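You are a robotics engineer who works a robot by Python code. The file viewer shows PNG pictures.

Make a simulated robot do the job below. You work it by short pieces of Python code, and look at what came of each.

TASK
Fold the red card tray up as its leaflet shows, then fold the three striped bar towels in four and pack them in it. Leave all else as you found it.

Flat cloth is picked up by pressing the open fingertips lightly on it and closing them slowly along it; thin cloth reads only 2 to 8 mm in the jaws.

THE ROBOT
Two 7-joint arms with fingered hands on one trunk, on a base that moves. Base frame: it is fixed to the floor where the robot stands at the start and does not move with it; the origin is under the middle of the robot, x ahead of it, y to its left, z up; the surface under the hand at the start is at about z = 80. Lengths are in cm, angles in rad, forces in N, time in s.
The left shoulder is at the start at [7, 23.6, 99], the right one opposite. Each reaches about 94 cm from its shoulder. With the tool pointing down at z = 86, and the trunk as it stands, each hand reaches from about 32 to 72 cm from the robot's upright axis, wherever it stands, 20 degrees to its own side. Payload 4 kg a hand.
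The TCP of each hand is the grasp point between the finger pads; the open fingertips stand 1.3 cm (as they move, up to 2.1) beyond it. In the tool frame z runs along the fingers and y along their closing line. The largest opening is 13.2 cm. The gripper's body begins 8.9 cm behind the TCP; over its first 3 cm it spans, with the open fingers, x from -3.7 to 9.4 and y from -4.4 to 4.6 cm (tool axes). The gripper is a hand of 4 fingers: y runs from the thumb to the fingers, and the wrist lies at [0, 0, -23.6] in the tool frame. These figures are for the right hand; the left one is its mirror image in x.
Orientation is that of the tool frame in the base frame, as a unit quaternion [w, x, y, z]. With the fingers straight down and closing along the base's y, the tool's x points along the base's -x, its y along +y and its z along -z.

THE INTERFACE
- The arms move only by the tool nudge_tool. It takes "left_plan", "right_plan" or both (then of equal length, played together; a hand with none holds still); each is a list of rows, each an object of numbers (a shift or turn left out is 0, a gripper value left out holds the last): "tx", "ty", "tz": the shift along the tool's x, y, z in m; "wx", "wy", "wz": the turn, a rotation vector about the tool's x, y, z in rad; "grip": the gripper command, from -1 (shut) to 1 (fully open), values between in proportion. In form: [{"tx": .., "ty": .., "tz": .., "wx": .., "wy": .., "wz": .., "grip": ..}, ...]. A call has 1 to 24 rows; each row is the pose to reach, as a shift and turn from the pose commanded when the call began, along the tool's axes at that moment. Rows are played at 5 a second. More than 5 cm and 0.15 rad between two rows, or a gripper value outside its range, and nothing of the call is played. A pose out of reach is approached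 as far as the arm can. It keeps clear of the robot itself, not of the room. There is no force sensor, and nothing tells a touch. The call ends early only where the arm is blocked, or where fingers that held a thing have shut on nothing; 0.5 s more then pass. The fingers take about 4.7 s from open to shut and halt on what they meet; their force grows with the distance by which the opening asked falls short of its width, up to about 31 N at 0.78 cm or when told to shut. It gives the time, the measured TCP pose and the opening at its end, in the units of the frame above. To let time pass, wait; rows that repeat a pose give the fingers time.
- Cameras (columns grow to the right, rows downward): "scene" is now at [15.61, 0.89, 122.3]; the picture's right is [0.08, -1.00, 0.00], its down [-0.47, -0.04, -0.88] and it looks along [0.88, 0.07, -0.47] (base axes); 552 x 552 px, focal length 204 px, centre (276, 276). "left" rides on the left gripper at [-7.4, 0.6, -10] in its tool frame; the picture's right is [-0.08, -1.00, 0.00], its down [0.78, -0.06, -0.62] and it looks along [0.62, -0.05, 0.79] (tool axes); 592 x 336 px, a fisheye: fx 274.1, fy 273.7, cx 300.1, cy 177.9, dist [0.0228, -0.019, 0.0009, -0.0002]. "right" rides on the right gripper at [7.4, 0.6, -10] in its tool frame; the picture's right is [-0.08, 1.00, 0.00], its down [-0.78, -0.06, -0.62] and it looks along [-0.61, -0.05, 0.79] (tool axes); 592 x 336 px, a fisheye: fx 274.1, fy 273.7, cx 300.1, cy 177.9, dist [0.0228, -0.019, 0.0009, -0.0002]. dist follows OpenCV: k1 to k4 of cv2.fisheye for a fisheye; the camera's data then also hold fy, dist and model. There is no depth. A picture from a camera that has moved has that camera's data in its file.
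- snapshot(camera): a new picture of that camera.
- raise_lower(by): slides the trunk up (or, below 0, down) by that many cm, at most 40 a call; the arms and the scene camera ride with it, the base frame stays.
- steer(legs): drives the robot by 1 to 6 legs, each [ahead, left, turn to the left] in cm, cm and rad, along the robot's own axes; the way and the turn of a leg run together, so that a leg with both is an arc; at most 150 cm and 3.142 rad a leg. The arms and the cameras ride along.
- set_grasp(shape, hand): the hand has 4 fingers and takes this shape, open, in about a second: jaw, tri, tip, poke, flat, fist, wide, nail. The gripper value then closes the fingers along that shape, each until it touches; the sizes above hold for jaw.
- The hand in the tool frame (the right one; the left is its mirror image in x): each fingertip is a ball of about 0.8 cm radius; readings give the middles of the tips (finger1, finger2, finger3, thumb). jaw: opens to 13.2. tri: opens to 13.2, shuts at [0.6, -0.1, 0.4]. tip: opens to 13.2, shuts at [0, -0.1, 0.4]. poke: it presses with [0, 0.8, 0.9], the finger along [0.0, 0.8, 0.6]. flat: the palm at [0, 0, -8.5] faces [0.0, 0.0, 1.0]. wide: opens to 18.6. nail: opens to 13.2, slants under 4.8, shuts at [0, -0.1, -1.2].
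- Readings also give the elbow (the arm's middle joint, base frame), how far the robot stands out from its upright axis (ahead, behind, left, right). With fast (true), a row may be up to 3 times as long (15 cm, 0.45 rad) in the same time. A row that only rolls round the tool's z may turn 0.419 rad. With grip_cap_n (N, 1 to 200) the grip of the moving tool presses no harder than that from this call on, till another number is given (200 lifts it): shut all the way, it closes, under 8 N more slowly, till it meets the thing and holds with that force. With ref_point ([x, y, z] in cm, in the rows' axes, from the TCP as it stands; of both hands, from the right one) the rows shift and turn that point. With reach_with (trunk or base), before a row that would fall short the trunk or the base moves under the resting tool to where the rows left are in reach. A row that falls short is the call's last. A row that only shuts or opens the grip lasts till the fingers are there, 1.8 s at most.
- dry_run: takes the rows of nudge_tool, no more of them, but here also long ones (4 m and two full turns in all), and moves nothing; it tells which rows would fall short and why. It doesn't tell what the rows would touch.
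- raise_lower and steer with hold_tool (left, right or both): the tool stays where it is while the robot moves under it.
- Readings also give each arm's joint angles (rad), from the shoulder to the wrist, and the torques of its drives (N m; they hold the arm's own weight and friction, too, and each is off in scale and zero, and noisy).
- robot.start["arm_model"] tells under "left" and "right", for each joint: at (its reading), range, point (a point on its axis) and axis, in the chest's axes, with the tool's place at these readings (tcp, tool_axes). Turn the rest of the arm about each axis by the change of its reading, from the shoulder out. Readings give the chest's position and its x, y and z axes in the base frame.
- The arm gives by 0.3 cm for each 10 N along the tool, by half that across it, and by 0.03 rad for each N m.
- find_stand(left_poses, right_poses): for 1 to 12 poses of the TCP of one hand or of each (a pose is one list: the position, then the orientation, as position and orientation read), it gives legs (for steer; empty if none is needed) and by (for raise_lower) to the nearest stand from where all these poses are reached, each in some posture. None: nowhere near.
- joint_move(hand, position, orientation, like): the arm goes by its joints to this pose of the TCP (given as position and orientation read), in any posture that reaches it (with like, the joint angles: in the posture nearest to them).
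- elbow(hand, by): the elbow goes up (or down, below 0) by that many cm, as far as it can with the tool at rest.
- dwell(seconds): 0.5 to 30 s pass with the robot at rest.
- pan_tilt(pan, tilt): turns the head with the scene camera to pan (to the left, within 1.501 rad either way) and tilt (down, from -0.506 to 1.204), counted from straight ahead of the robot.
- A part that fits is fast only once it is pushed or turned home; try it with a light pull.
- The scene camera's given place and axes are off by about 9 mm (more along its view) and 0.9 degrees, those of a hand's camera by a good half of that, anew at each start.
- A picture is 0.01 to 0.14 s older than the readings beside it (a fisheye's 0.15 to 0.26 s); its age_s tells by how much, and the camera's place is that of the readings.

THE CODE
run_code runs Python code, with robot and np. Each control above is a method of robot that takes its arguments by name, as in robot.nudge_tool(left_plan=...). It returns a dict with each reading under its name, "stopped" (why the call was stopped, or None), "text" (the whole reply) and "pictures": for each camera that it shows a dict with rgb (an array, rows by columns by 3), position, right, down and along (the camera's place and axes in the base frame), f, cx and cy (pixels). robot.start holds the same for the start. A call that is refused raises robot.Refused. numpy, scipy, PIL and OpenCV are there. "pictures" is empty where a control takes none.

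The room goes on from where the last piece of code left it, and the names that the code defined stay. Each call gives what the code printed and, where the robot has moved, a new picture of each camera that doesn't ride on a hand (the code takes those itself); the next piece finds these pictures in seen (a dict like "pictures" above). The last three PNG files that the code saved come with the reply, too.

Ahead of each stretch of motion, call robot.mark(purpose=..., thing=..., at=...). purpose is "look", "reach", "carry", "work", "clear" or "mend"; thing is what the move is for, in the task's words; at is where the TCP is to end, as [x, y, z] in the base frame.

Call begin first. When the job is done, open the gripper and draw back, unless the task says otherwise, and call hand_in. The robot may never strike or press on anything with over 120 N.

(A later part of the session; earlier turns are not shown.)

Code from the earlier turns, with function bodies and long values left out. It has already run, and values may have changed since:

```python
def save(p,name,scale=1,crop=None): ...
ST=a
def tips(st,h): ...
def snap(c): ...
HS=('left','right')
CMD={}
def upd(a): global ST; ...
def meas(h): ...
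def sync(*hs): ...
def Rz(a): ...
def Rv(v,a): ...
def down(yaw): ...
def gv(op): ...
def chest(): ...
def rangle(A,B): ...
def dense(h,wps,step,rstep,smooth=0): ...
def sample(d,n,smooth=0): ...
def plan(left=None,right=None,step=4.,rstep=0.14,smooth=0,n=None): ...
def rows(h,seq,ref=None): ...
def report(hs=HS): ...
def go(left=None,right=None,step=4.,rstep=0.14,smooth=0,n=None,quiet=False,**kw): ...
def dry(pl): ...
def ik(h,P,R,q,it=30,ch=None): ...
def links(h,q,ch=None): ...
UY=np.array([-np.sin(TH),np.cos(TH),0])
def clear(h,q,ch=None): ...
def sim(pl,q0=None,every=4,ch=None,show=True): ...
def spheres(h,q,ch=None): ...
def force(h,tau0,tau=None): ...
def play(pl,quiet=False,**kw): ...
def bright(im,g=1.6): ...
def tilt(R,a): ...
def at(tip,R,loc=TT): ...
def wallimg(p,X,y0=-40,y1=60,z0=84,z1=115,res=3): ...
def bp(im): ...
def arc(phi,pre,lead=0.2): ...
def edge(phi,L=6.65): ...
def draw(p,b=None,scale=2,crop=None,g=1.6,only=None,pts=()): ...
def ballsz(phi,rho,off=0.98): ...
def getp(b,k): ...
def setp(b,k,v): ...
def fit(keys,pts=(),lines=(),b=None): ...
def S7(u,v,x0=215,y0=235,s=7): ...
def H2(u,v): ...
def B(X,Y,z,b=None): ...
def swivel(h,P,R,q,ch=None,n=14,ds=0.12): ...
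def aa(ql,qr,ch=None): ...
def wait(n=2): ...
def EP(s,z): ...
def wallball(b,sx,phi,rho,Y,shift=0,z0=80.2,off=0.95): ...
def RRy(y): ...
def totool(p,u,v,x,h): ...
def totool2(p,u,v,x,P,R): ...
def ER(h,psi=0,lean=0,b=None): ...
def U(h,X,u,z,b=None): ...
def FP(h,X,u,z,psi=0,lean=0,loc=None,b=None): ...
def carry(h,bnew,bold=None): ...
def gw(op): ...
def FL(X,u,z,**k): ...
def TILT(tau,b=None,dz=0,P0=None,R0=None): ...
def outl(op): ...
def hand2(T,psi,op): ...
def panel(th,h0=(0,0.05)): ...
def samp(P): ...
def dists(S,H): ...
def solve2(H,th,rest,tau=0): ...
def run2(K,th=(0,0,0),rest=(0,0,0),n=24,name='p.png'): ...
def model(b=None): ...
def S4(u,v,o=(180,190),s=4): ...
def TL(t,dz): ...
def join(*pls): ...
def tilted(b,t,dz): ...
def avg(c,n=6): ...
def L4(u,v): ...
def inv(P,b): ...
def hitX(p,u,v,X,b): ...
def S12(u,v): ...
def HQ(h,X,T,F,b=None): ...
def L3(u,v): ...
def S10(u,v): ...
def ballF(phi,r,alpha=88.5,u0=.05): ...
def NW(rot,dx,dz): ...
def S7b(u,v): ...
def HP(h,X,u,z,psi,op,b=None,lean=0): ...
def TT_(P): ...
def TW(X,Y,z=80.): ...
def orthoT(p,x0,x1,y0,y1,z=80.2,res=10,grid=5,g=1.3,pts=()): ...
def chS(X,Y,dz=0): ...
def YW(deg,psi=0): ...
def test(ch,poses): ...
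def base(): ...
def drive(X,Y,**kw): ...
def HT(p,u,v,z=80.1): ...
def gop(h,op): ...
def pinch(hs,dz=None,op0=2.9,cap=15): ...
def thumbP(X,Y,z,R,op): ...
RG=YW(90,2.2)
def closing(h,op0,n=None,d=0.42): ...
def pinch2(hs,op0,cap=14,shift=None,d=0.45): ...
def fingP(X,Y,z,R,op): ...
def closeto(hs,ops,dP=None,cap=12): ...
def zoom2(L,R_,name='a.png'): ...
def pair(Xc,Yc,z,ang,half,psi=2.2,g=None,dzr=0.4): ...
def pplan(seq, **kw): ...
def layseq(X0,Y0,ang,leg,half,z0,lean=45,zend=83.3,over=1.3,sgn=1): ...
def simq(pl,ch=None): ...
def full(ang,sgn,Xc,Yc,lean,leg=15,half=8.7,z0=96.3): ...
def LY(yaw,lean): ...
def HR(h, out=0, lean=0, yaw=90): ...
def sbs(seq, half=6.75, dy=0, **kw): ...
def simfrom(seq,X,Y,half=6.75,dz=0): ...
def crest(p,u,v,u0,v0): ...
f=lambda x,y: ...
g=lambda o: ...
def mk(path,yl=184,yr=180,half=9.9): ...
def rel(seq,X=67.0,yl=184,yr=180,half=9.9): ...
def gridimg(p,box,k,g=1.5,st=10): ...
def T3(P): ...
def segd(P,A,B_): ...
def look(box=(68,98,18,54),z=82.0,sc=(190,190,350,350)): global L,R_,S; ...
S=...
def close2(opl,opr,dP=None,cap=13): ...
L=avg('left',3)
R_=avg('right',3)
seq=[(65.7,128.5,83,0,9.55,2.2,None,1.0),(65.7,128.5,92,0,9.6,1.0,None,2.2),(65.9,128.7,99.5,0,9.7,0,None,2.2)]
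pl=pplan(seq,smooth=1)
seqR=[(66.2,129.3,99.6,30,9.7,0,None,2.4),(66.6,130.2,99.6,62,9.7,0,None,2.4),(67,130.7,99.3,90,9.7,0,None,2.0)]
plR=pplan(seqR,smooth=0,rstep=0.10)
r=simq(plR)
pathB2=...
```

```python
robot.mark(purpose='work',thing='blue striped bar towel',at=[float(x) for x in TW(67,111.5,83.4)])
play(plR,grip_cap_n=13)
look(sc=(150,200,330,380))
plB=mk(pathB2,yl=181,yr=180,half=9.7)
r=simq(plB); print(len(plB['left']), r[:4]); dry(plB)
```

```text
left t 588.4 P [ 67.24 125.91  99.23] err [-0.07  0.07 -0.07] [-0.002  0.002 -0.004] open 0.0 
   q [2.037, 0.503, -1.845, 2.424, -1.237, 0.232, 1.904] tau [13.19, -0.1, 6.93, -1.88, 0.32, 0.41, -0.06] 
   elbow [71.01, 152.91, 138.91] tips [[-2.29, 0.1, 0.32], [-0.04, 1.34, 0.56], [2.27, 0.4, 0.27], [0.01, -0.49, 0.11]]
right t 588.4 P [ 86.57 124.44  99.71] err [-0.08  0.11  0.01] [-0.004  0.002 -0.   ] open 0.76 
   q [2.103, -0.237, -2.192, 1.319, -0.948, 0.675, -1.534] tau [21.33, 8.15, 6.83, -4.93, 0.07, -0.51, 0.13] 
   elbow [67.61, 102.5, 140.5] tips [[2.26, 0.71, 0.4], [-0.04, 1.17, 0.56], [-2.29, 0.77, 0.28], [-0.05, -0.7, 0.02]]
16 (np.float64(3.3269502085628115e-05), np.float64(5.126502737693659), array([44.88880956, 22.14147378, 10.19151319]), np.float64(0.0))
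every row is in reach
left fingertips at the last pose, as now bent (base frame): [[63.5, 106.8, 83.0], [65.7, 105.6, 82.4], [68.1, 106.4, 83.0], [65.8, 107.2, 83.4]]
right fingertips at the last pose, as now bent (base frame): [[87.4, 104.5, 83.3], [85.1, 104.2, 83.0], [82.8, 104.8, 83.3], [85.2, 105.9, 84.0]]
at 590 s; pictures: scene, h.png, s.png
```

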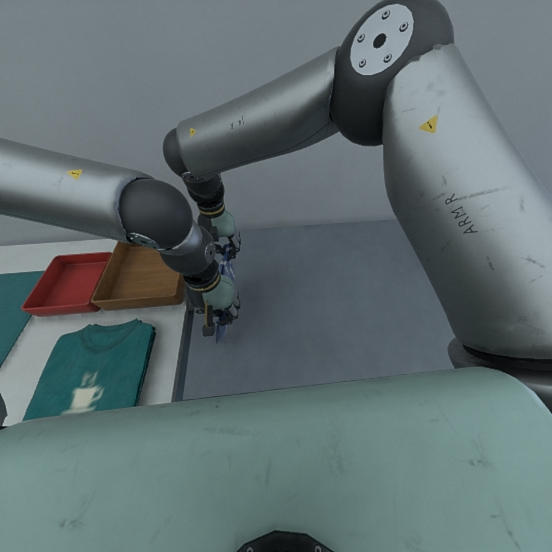

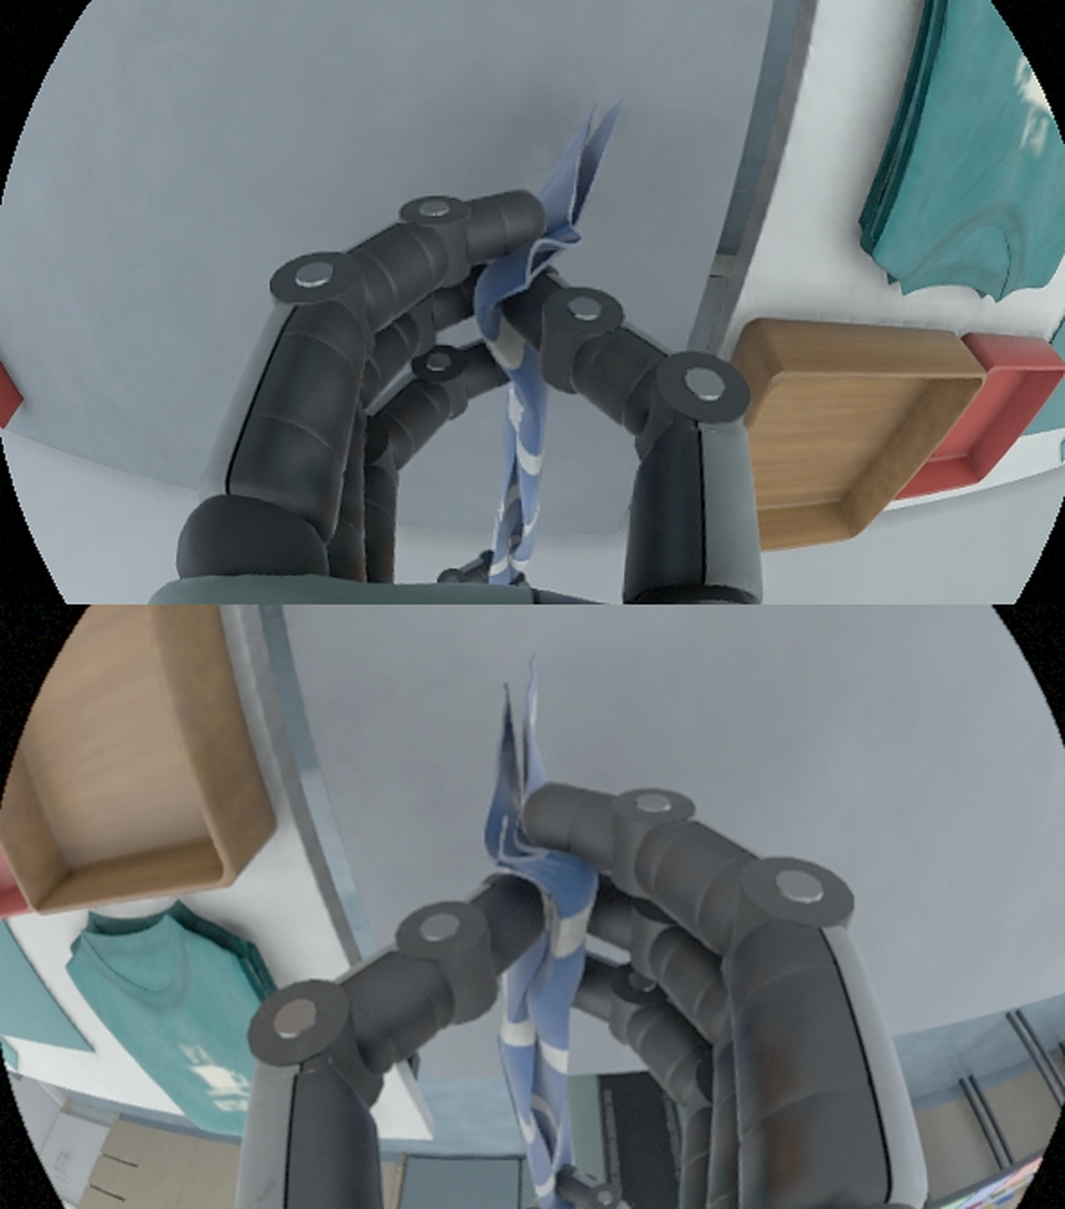

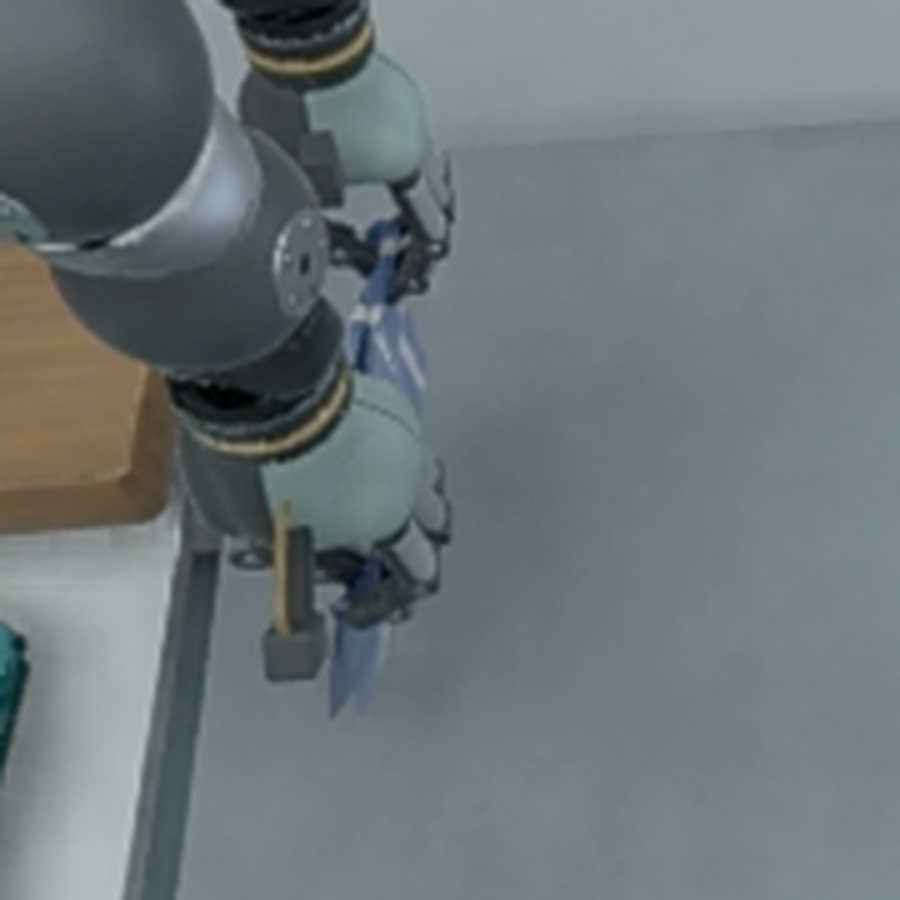

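```python
play(plB,grip_cap_n=13)
look(sc=(170,220,350,400))
save(np.hstack([orthoT(S,48,86,104,138,z=80.4,res=14),orthoT(L,48,86,104,138,z=80.4,res=14),orthoT(R_,48,86,104,138,z=80.4,res=14,g=1.7)]),'o.png')
```

```text
left t 594.0 P [ 65.81 106.7   83.36] err [-0.    0.   -0.04] [-0.003 -0.001 -0.   ] open 0.0 
   q [1.726, -0.405, -2.08, 1.604, -1.239, 0.225, 1.986] tau [15.18, 2.09, 8.02, -1.82, -0.55, 0.29, -0.07] 
   elbow [70.39, 122.61, 128.61] tips [[-2.29, 0.1, 0.32], [-0.04, 1.34, 0.56], [2.27, 0.4, 0.27], [0.01, -0.49, 0.11]]
right t 594.0 P [ 85.13 105.23  83.74] err [-0.02  0.05 -0.06] [-0.001 -0.002  0.003] open 0.41 
   q [1.751, 0.45, -2.217, 1.679, -0.744, 0.188, -1.906] tau [21.6, 0.51, 9.84, -0.59, 0.58, -0.04, 0.05] 
   elbow [68.3, 78.8, 129.3] tips [[2.29, 0.61, 0.31], [-0.04, 1.17, 0.56], [-2.26, 0.46, 0.27], [0.02, -0.55, 0.09]]
at 594 s; pictures: scene, h.png, s.png, o.png
```

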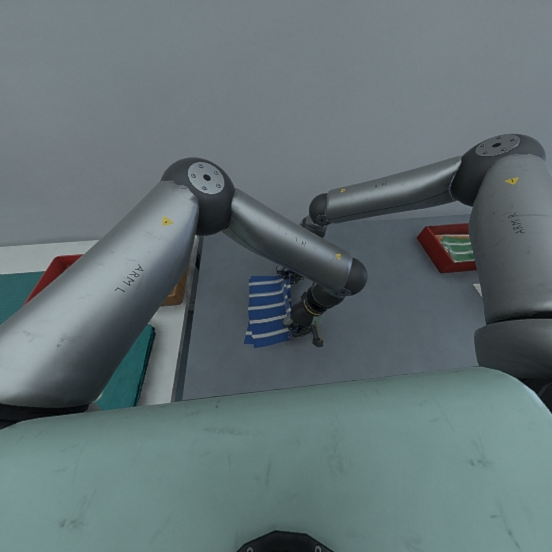

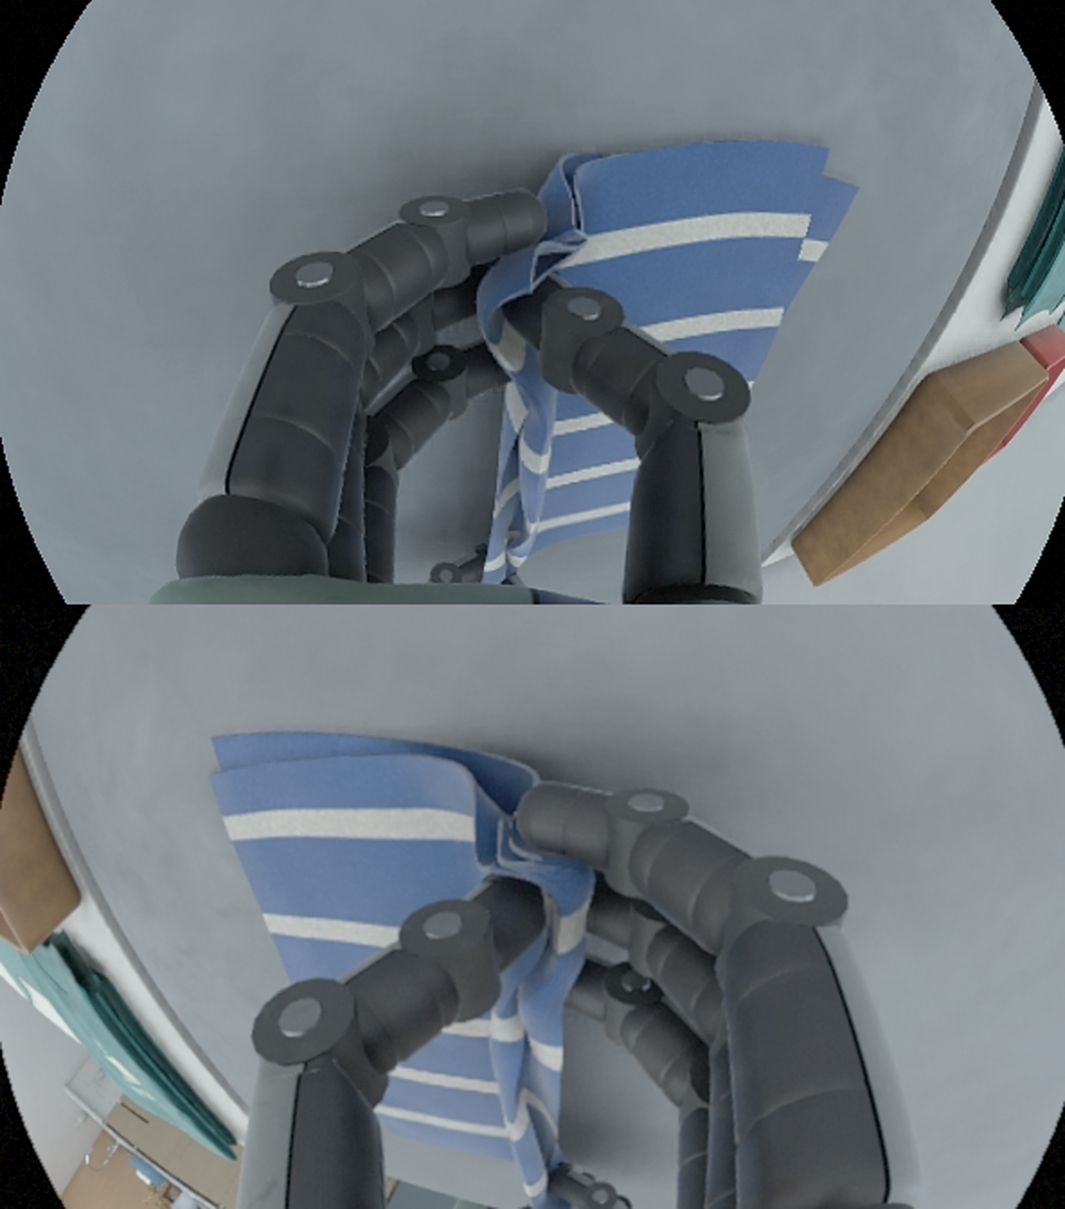

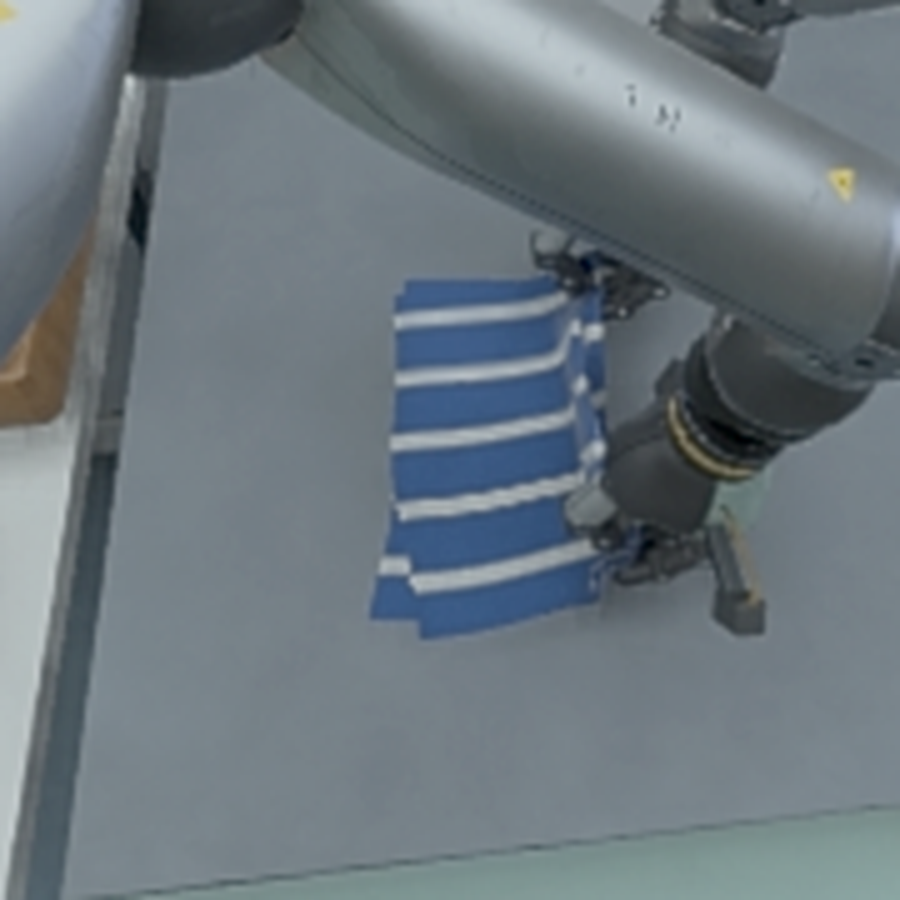

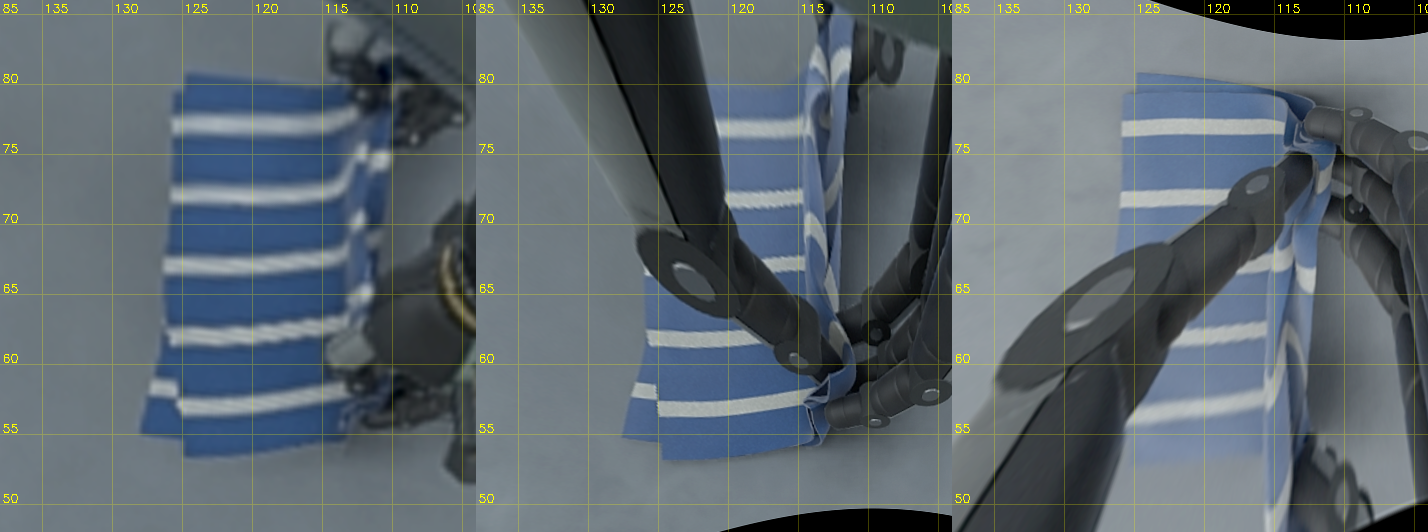

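```python
seq=[(111.5,83.4,-15,1.6,1.0),(108.5,83.1,-11,3.2,1.2),(105.7,83.7,-7,3.6,1.5),(105.4,88.0,-3,4.0,2.2)]
pl=rel(seq,yl=181,half=9.7)
r=simq(pl); print(len(pl['left']), r[:4])
robot.mark(purpose='clear',thing='blue striped bar towel',at=[float(x) for x in TW(67,105.4,88)])
play(pl,grip_cap_n=13)
look(sc=(170,220,350,400))
save(np.hstack([orthoT(S,48,86,100,134,z=80.5,res=14),orthoT(L,48,86,100,134,z=80.5,res=14),orthoT(R_,48,86,100,134,z=80.5,res=14,g=1.7)]),'o.png')
```

```text
10 (np.float64(6.243651425301327e-05), np.float64(6.191892141558921), array([41.43231637, 22.14060693, 10.09541391]), np.float64(0.0))
left t 597.2 P [ 65.28 100.67  87.99] err [-0.06  0.06 -0.01] [-0.002 -0.001  0.   ] open 3.72 
   q [1.74, -0.325, -1.901, 1.646, -1.223, 0.145, 1.984] tau [15.18, 1.41, 8.96, -2.13, -0.1, 0.17, -0.09] 
   elbow [71.6, 124.8, 129.81] tips [[-2.28, 2.86, 0.58], [0.03, 2.79, 0.64], [2.26, 2.82, 0.52], [-0.08, -2.83, 0.39]]
right t 597.2 P [84.69 99.13 88.46] err [0.01 0.03 0.06] [-0.002  0.002  0.004] open 3.94 
   q [1.869, 0.461, -2.199, 1.724, -1.0, 0.206, -1.909] tau [21.44, 1.02, 8.99, -1.34, 0.14, 0.02, 0.01] 
   elbow [67.49, 78.6, 133.1] tips [[2.27, 2.77, 0.44], [0.01, 2.83, 0.49], [-2.29, 2.76, 0.5], [-0.09, -3.03, 0.36]]
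at 597 s; pictures: scene, h.png, s.png, o.png
```

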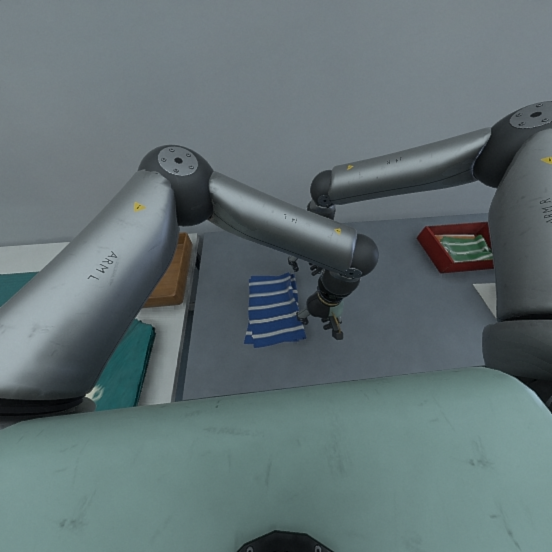

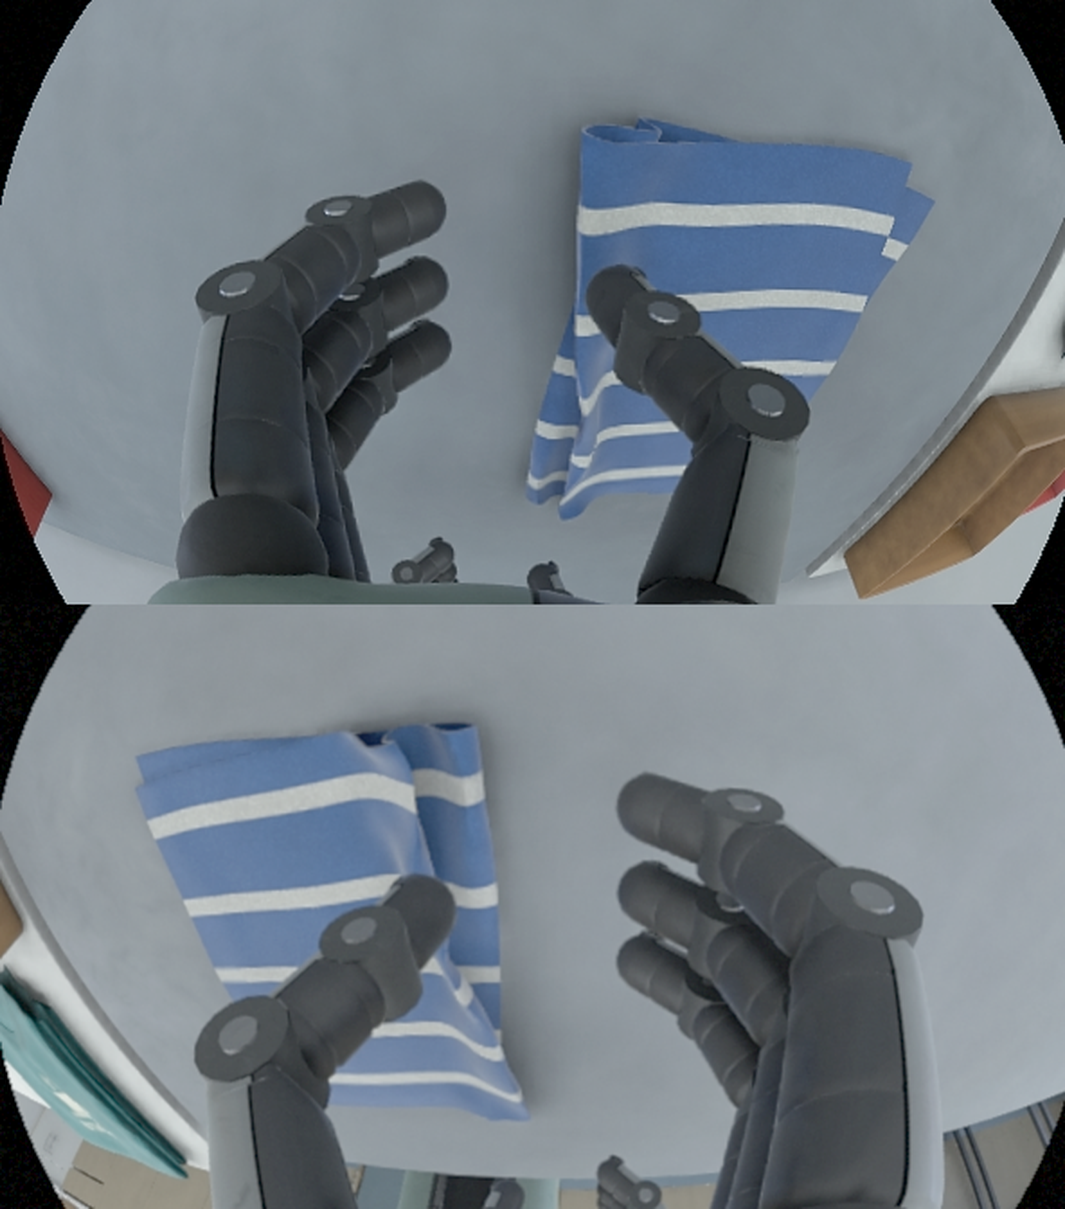

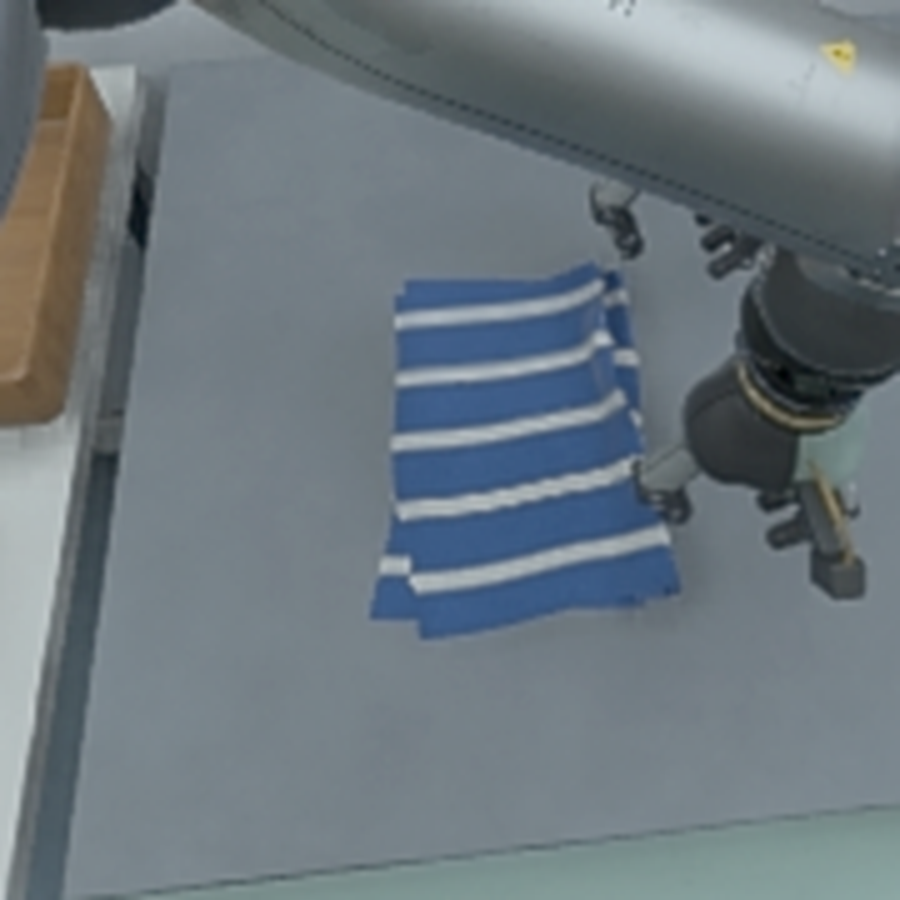

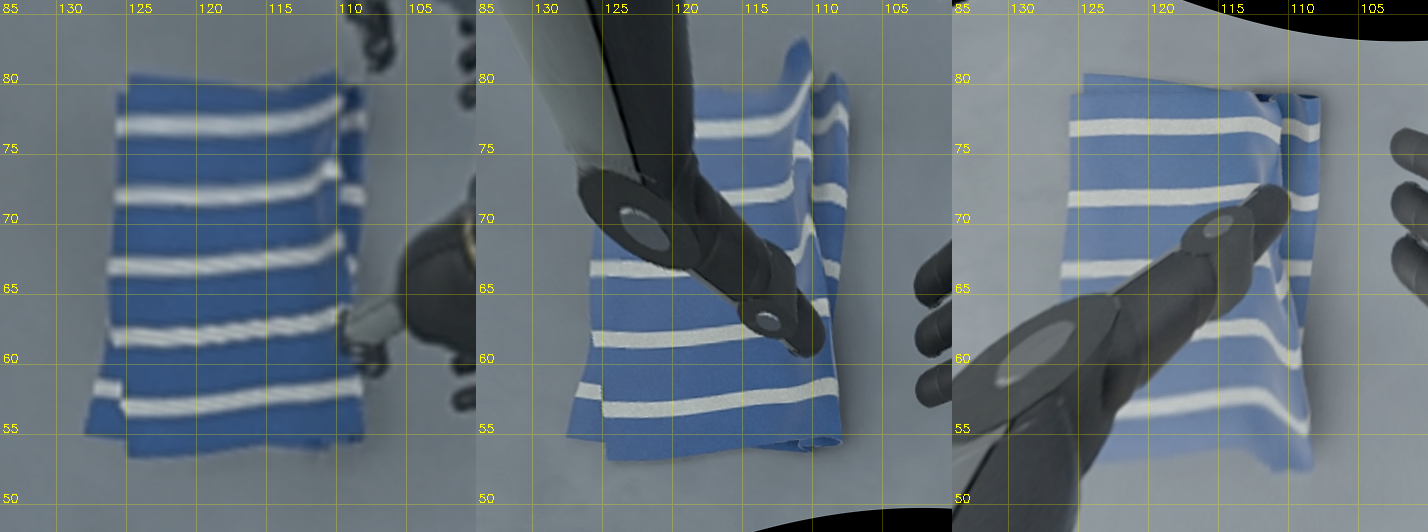

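```python
seq=[(66.9,108.6,88.6,75,9.4,2.2,4.8,3.5),(66.6,114.6,87.8,35,8.2,2.2,6.4,3.5),(66.4,118.3,85.8,4,6.8,2.2,7.5,3.0),(66.4,118.3,84.2,0,6.7,2.2,7.5,1.5)]
pl=pplan(seq,smooth=1)
r=simq(pl); print(len(pl['left']), r[:4])
robot.mark(purpose='reach',thing='blue striped bar towel',at=[float(x) for x in TW(66.4,117.5,81.2)])
if r[0]<0.05 and r[1]>3:
    play(pl)
    look(sc=(170,220,350,400))
    pts=[tuple(TT_(p)) for h in HS for p in tips(ST,h)]
    print(np.round(pts,1))
    save(np.hstack([orthoT(L,48,86,100,134,z=80.4,res=16,pts=pts),orthoT(R_,48,86,100,134,z=80.6,res=16,g=1.7,pts=pts)]),'o.png')
```

```text
13 (np.float64(3.902103166342663e-05), np.float64(3.5603488312702662), array([42.07971838, 22.5830101 , 11.39027943]), np.float64(0.17970896185979732))
left t 600.4 P [ 75.91 119.53  84.13] err [-0.03  0.08 -0.07] [-0.004 -0.001  0.   ] open 7.54 
   q [1.869, 0.161, -2.271, 1.906, -0.862, 0.115, 0.101] tau [18.63, 1.02, 8.11, -1.61, -0.04, -0.01, -0.03] 
   elbow [75.0, 141.6, 133.52] tips [[-2.23, 4.51, 0.64], [0.06, 4.49, 0.47], [2.32, 4.51, 0.49], [-0.03, -4.66, 0.37]]
right t 600.4 P [ 74.89 106.19  84.65] err [-0.    0.1   0.05] [-0.001  0.001  0.   ] open 7.46 
   q [1.648, 0.4, -1.969, 1.927, -1.206, -0.026, -0.07] tau [20.24, 1.77, 9.9, 1.16, 0.04, 0.13, -0.04] 
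   elbow [69.49, 80.7, 126.61] tips [[2.26, 4.49, 0.46], [0.01, 4.45, 0.48], [-2.29, 4.5, 0.54], [0.01, -4.7, 0.39]]
[[ 61.8 127.3]
 [ 61.9 125. ]
 [ 61.8 122.8]
 [ 71.  125.1]
 [ 61.9 109.4]
 [ 61.9 111.7]
 [ 61.9 114. ]
 [ 71.1 111.7]]
at 600 s; pictures: scene, h.png, s.png, o.png
```

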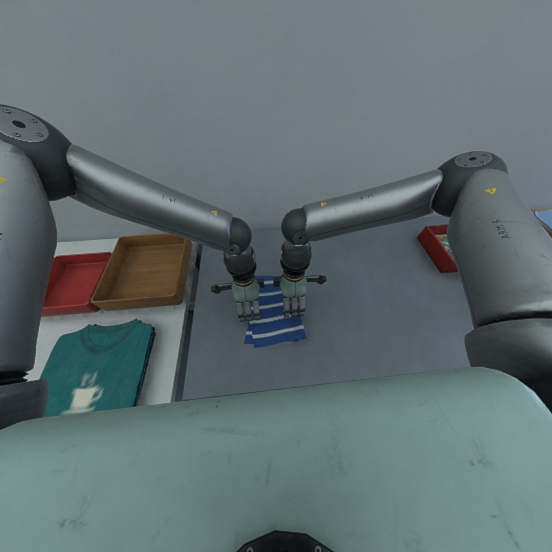

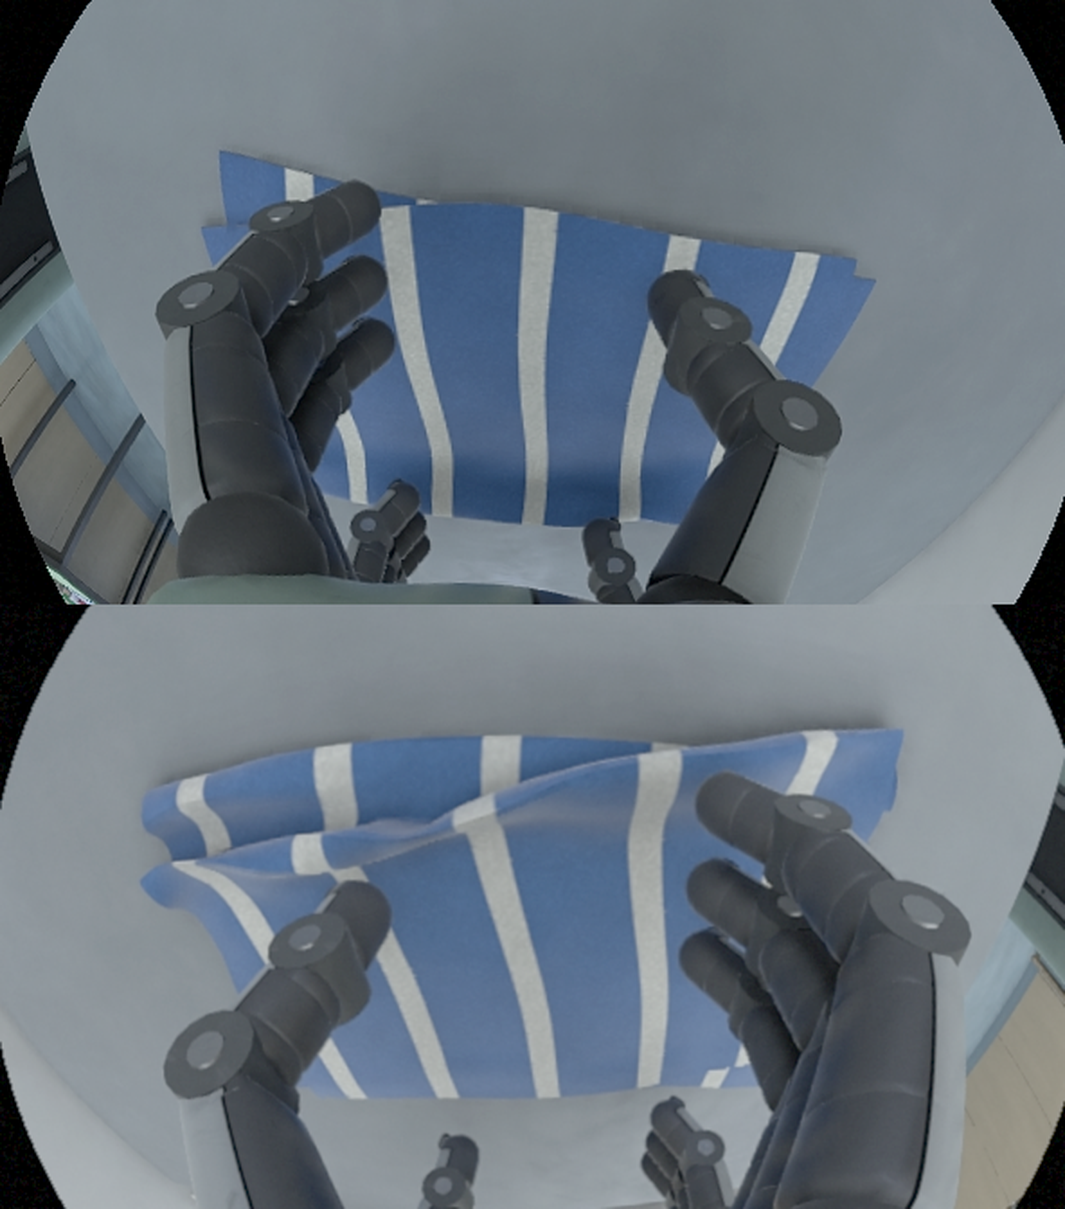

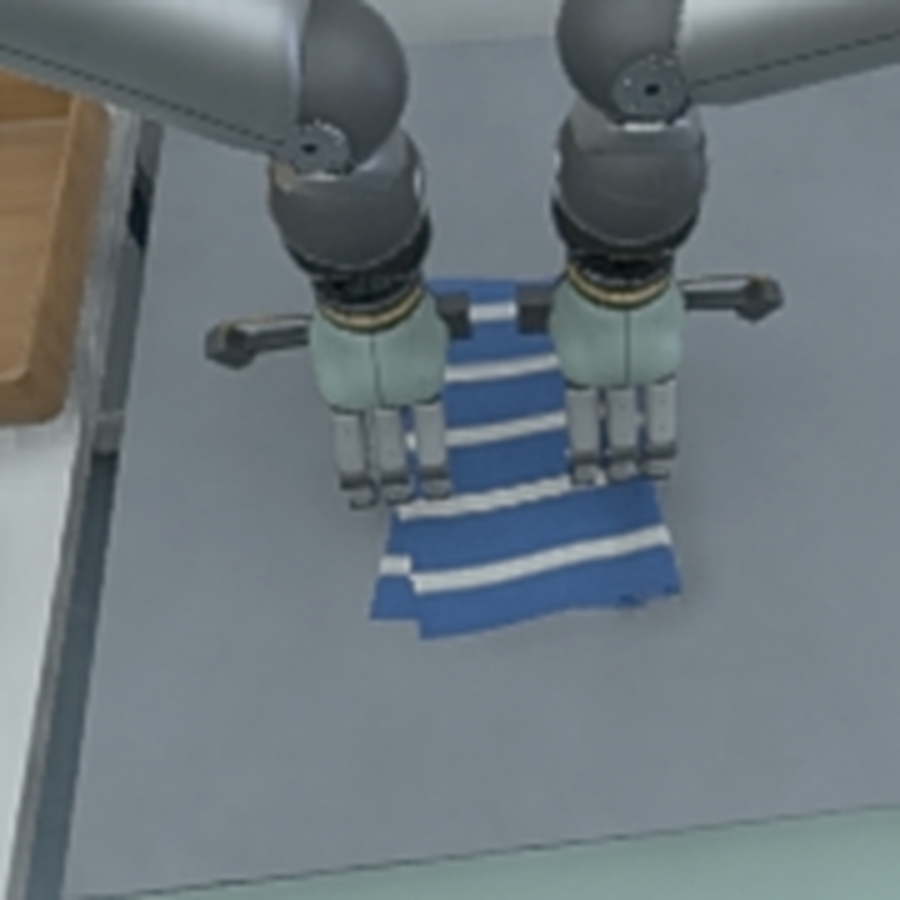

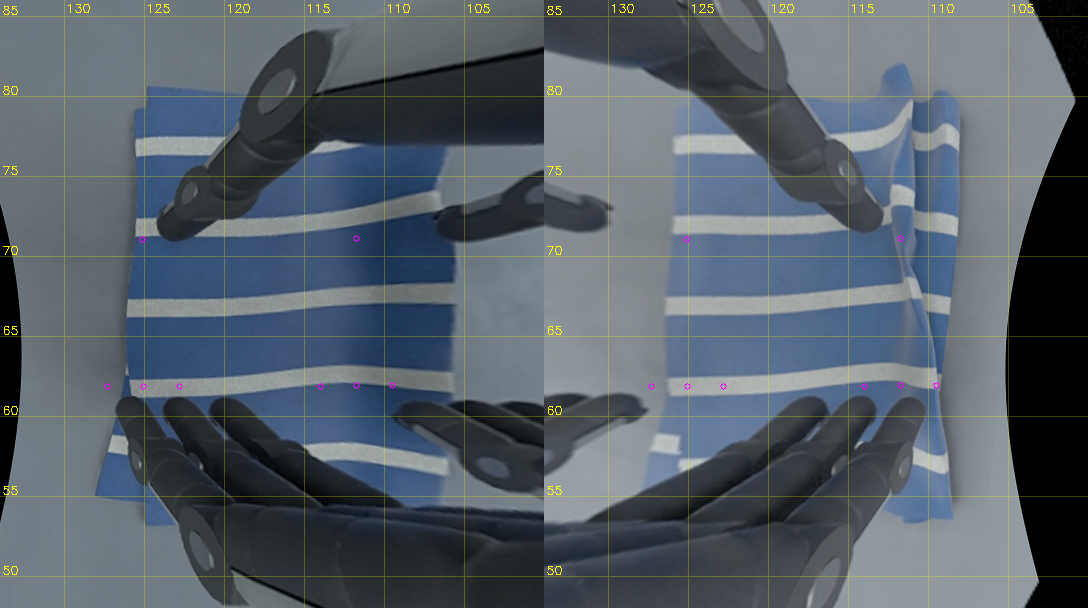

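```python
go(left=[(TW(67.0,124.7,82.5),RG,gop('left',7.5),1.0),(TW(67.0,124.0,81.6),RG,gop('left',7.5),0.7),(TW(67.0,123.85,81.0),RG,gop('left',7.5),0.5)],
   right=[(TW(67.1,111.4,82.95),RG,gop('right',7.5),1.0),(TW(67.1,110.7,82.05),RG,gop('right',7.5),0.7),(TW(67.1,110.55,81.45),RG,gop('right',7.5),0.5)],grip_cap_n=13)
closeto(HS,np.arange(7.0,2.9,-0.5),cap=13)
L=avg('left',3); R_=avg('right',3)
save(np.vstack([bright(L,1.5),bright(R_,1.8)]),'h.png',1.6); zoom2(L,R_)
save(np.hstack([orthoT(L,48,86,114,133,z=80.3,res=20),orthoT(R_,48,86,102,121,z=80.3,res=20,g=1.7)]),'o.png')
```

```text
left t 601.8 P [ 76.48 118.34  81.36] err [0.03 0.09 0.36] [-0.005 -0.018  0.006] open 7.46 
   q [1.775, 0.133, -2.257, 1.822, -0.883, 0.063, 0.072] tau [14.71, 0.53, 5.7, -1.25, 0.86, 0.19, -0.08] 
   elbow [75.6, 140.51, 130.39] tips [[-2.23, 4.51, 0.64], [0.06, 4.49, 0.47], [2.32, 4.51, 0.49], [-0.03, -4.66, 0.37]]
right t 601.8 P [ 75.54 105.11  81.72] err [0.03 0.12 0.27] [-0.    -0.009  0.   ] open 7.42 
   q [1.595, 0.41, -2.005, 1.871, -1.161, -0.073, -0.138] tau [17.52, 0.64, 8.03, 0.5, 0.03, 0.07, 0.04] 
   elbow [69.3, 80.41, 124.78] tips [[2.29, 4.58, 0.59], [0.01, 4.45, 0.48], [-2.29, 4.5, 0.54], [-0.04, -4.65, 0.3]]
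left t 608.4 P [ 76.43 118.24  81.19] err [-0.02 -0.01  0.19] [-0.003 -0.003  0.   ] open 2.3 
   q [1.772, 0.131, -2.257, 1.812, -0.881, 0.08, 0.063] tau [16.21, 0.68, 5.85, -1.74, -0.03, -0.06, -0.09] 
   elbow [75.58, 140.5, 130.3] tips [[-2.29, 1.88, 0.49], [-0.09, 1.82, 0.4], [2.3, 1.93, 0.41], [-0.1, -1.51, 0.08]]
right t 608.4 P [ 75.49 105.09  81.71] err [-0.02  0.1   0.26] [-0.    -0.006  0.   ] open 3.1 
   q [1.595, 0.41, -2.005, 1.871, -1.162, -0.07, -0.14] tau [18.16, 1.29, 8.06, 0.93, 0.09, -0.32, 0.12] 
   elbow [69.32, 80.29, 124.8] tips [[2.27, 2.36, 0.49], [0.01, 2.35, 0.53], [-2.27, 2.4, 0.45], [-0.05, -2.33, 0.26]]
at 608 s; pictures: scene, h.png, a.png, o.png
```

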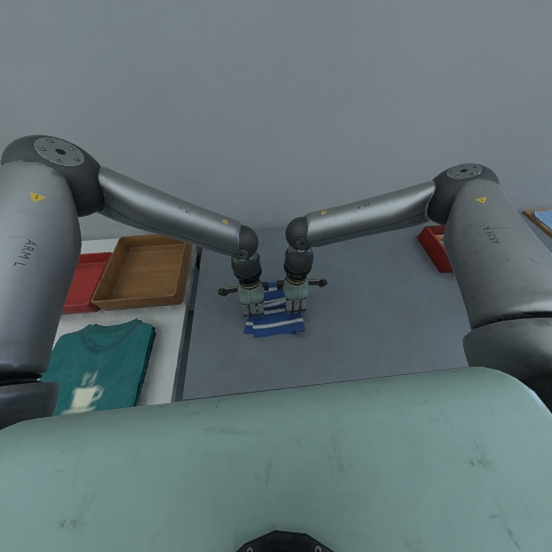

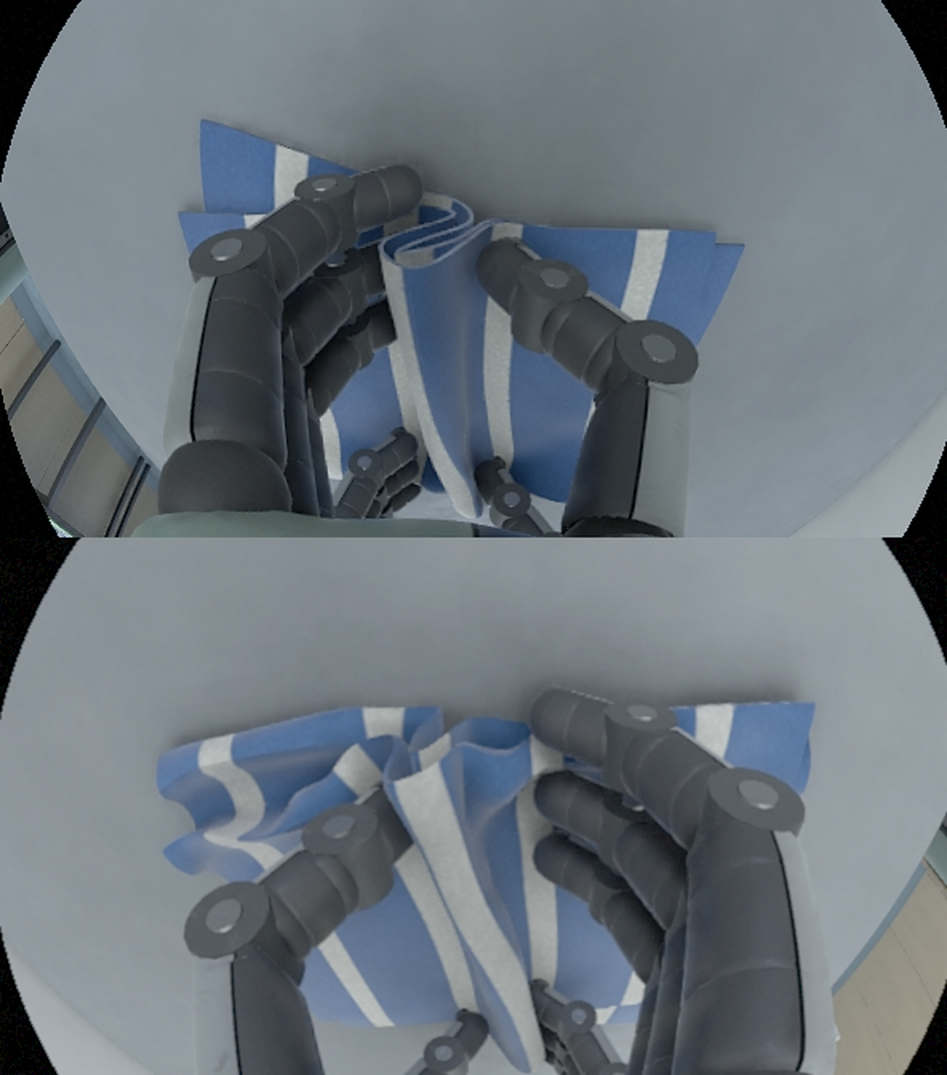

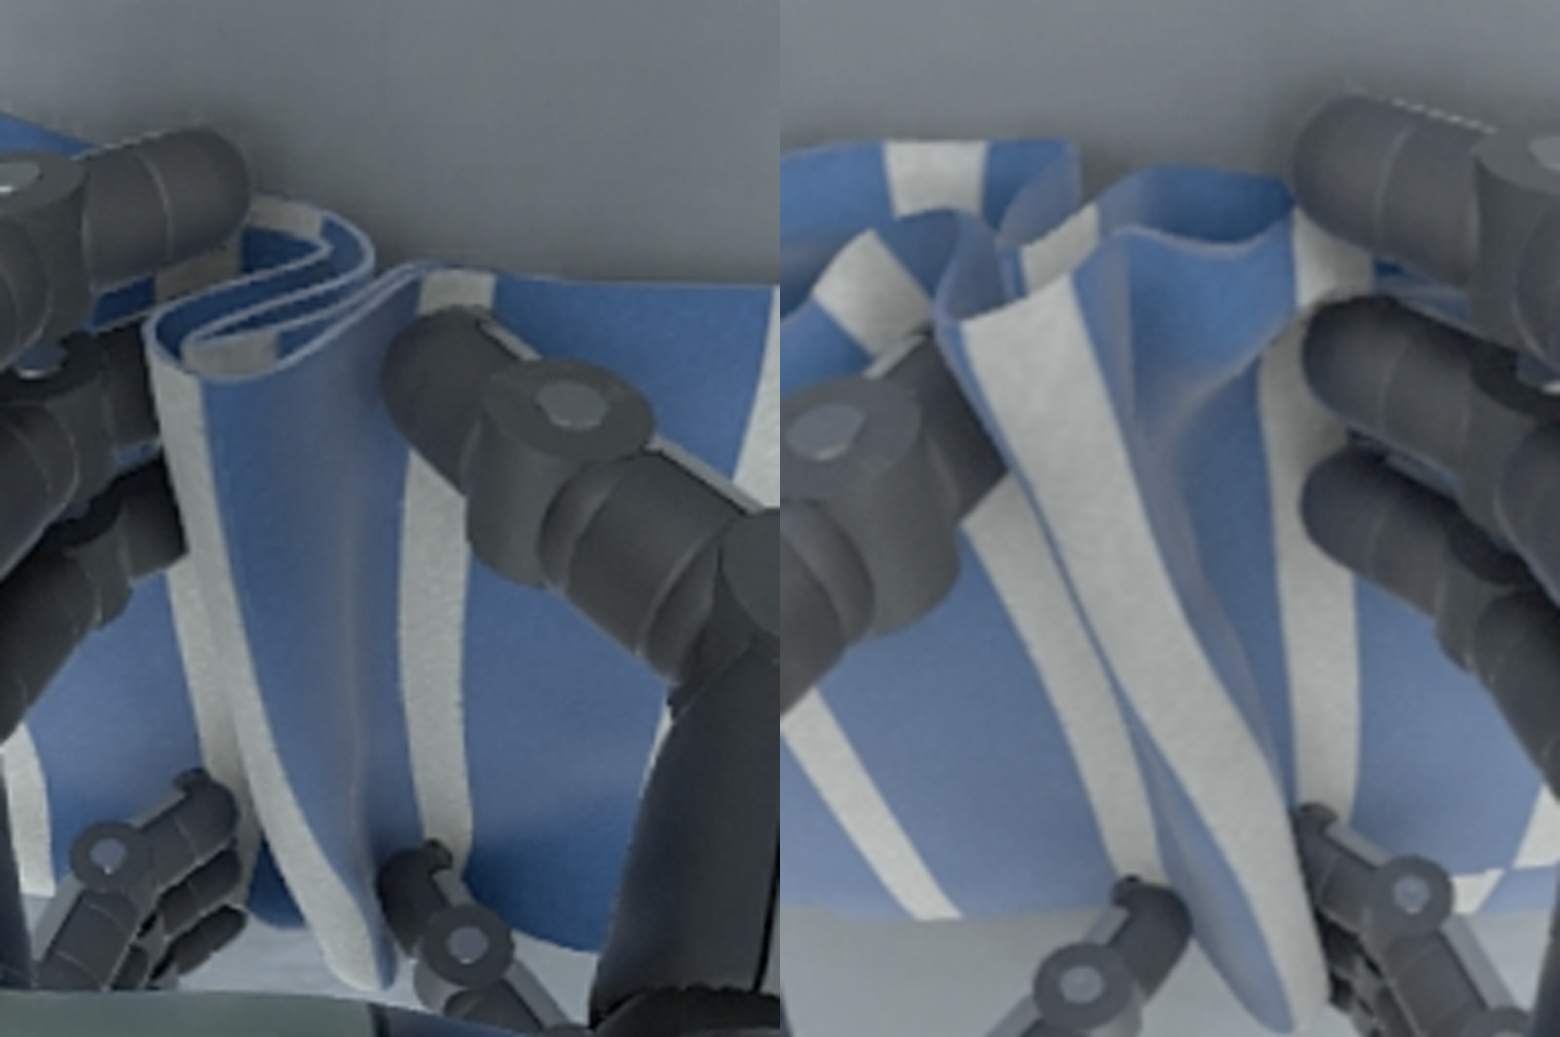

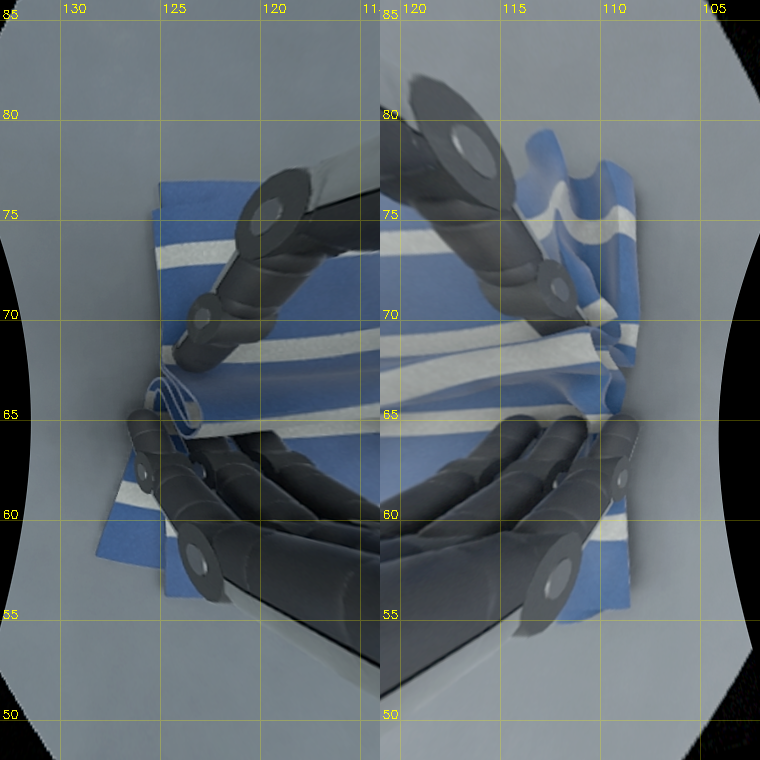

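```python
dP={'left':-0.1*UY+[0,0,0.2],'right':0.15*UY+[0,0,0.2]}
close2([2.2,1.7,1.2,0.6,0,0],[2.4,1.8,1.2,0.6,0,0],dP=dP)
L=avg('left',3); R_=avg('right',3); zoom2(L,R_)
print(TT_(CMD['left'][0]),TT_(CMD['right'][0]),base())
```

```text
left t 611.4 P [ 76.46 118.2   81.29] err [0.02 0.05 0.09] [-0.004 -0.001  0.   ] open 0.74 
   q [1.773, 0.129, -2.255, 1.812, -0.885, 0.084, 0.063] tau [17.24, 0.35, 6.62, -1.77, 0.04, 0.11, -0.04] 
   elbow [75.6, 140.41, 130.41] tips [[-2.26, 0.61, 0.32], [0.04, 1.25, 0.55], [2.29, 0.8, 0.3], [0.06, -0.57, 0.09]]
right t 611.4 P [ 75.5  105.25  81.72] err [-0.02  0.12  0.07] [-0. -0.  0.] open 0.62 
   q [1.595, 0.407, -2.004, 1.868, -1.164, -0.065, -0.136] tau [18.13, 0.79, 8.77, 1.01, -0.01, -0.03, 0.02] 
   elbow [69.4, 80.51, 124.8] tips [[2.38, 0.61, 0.3], [0.04, 1.27, 0.38], [-2.32, 0.72, 0.36], [0.02, -0.78, 0.07]]
[ 67.   123.75] [ 67.1 110.7] [ 22.95182078 120.22396318  -0.081     ]
at 611 s; pictures: scene, a.png
```

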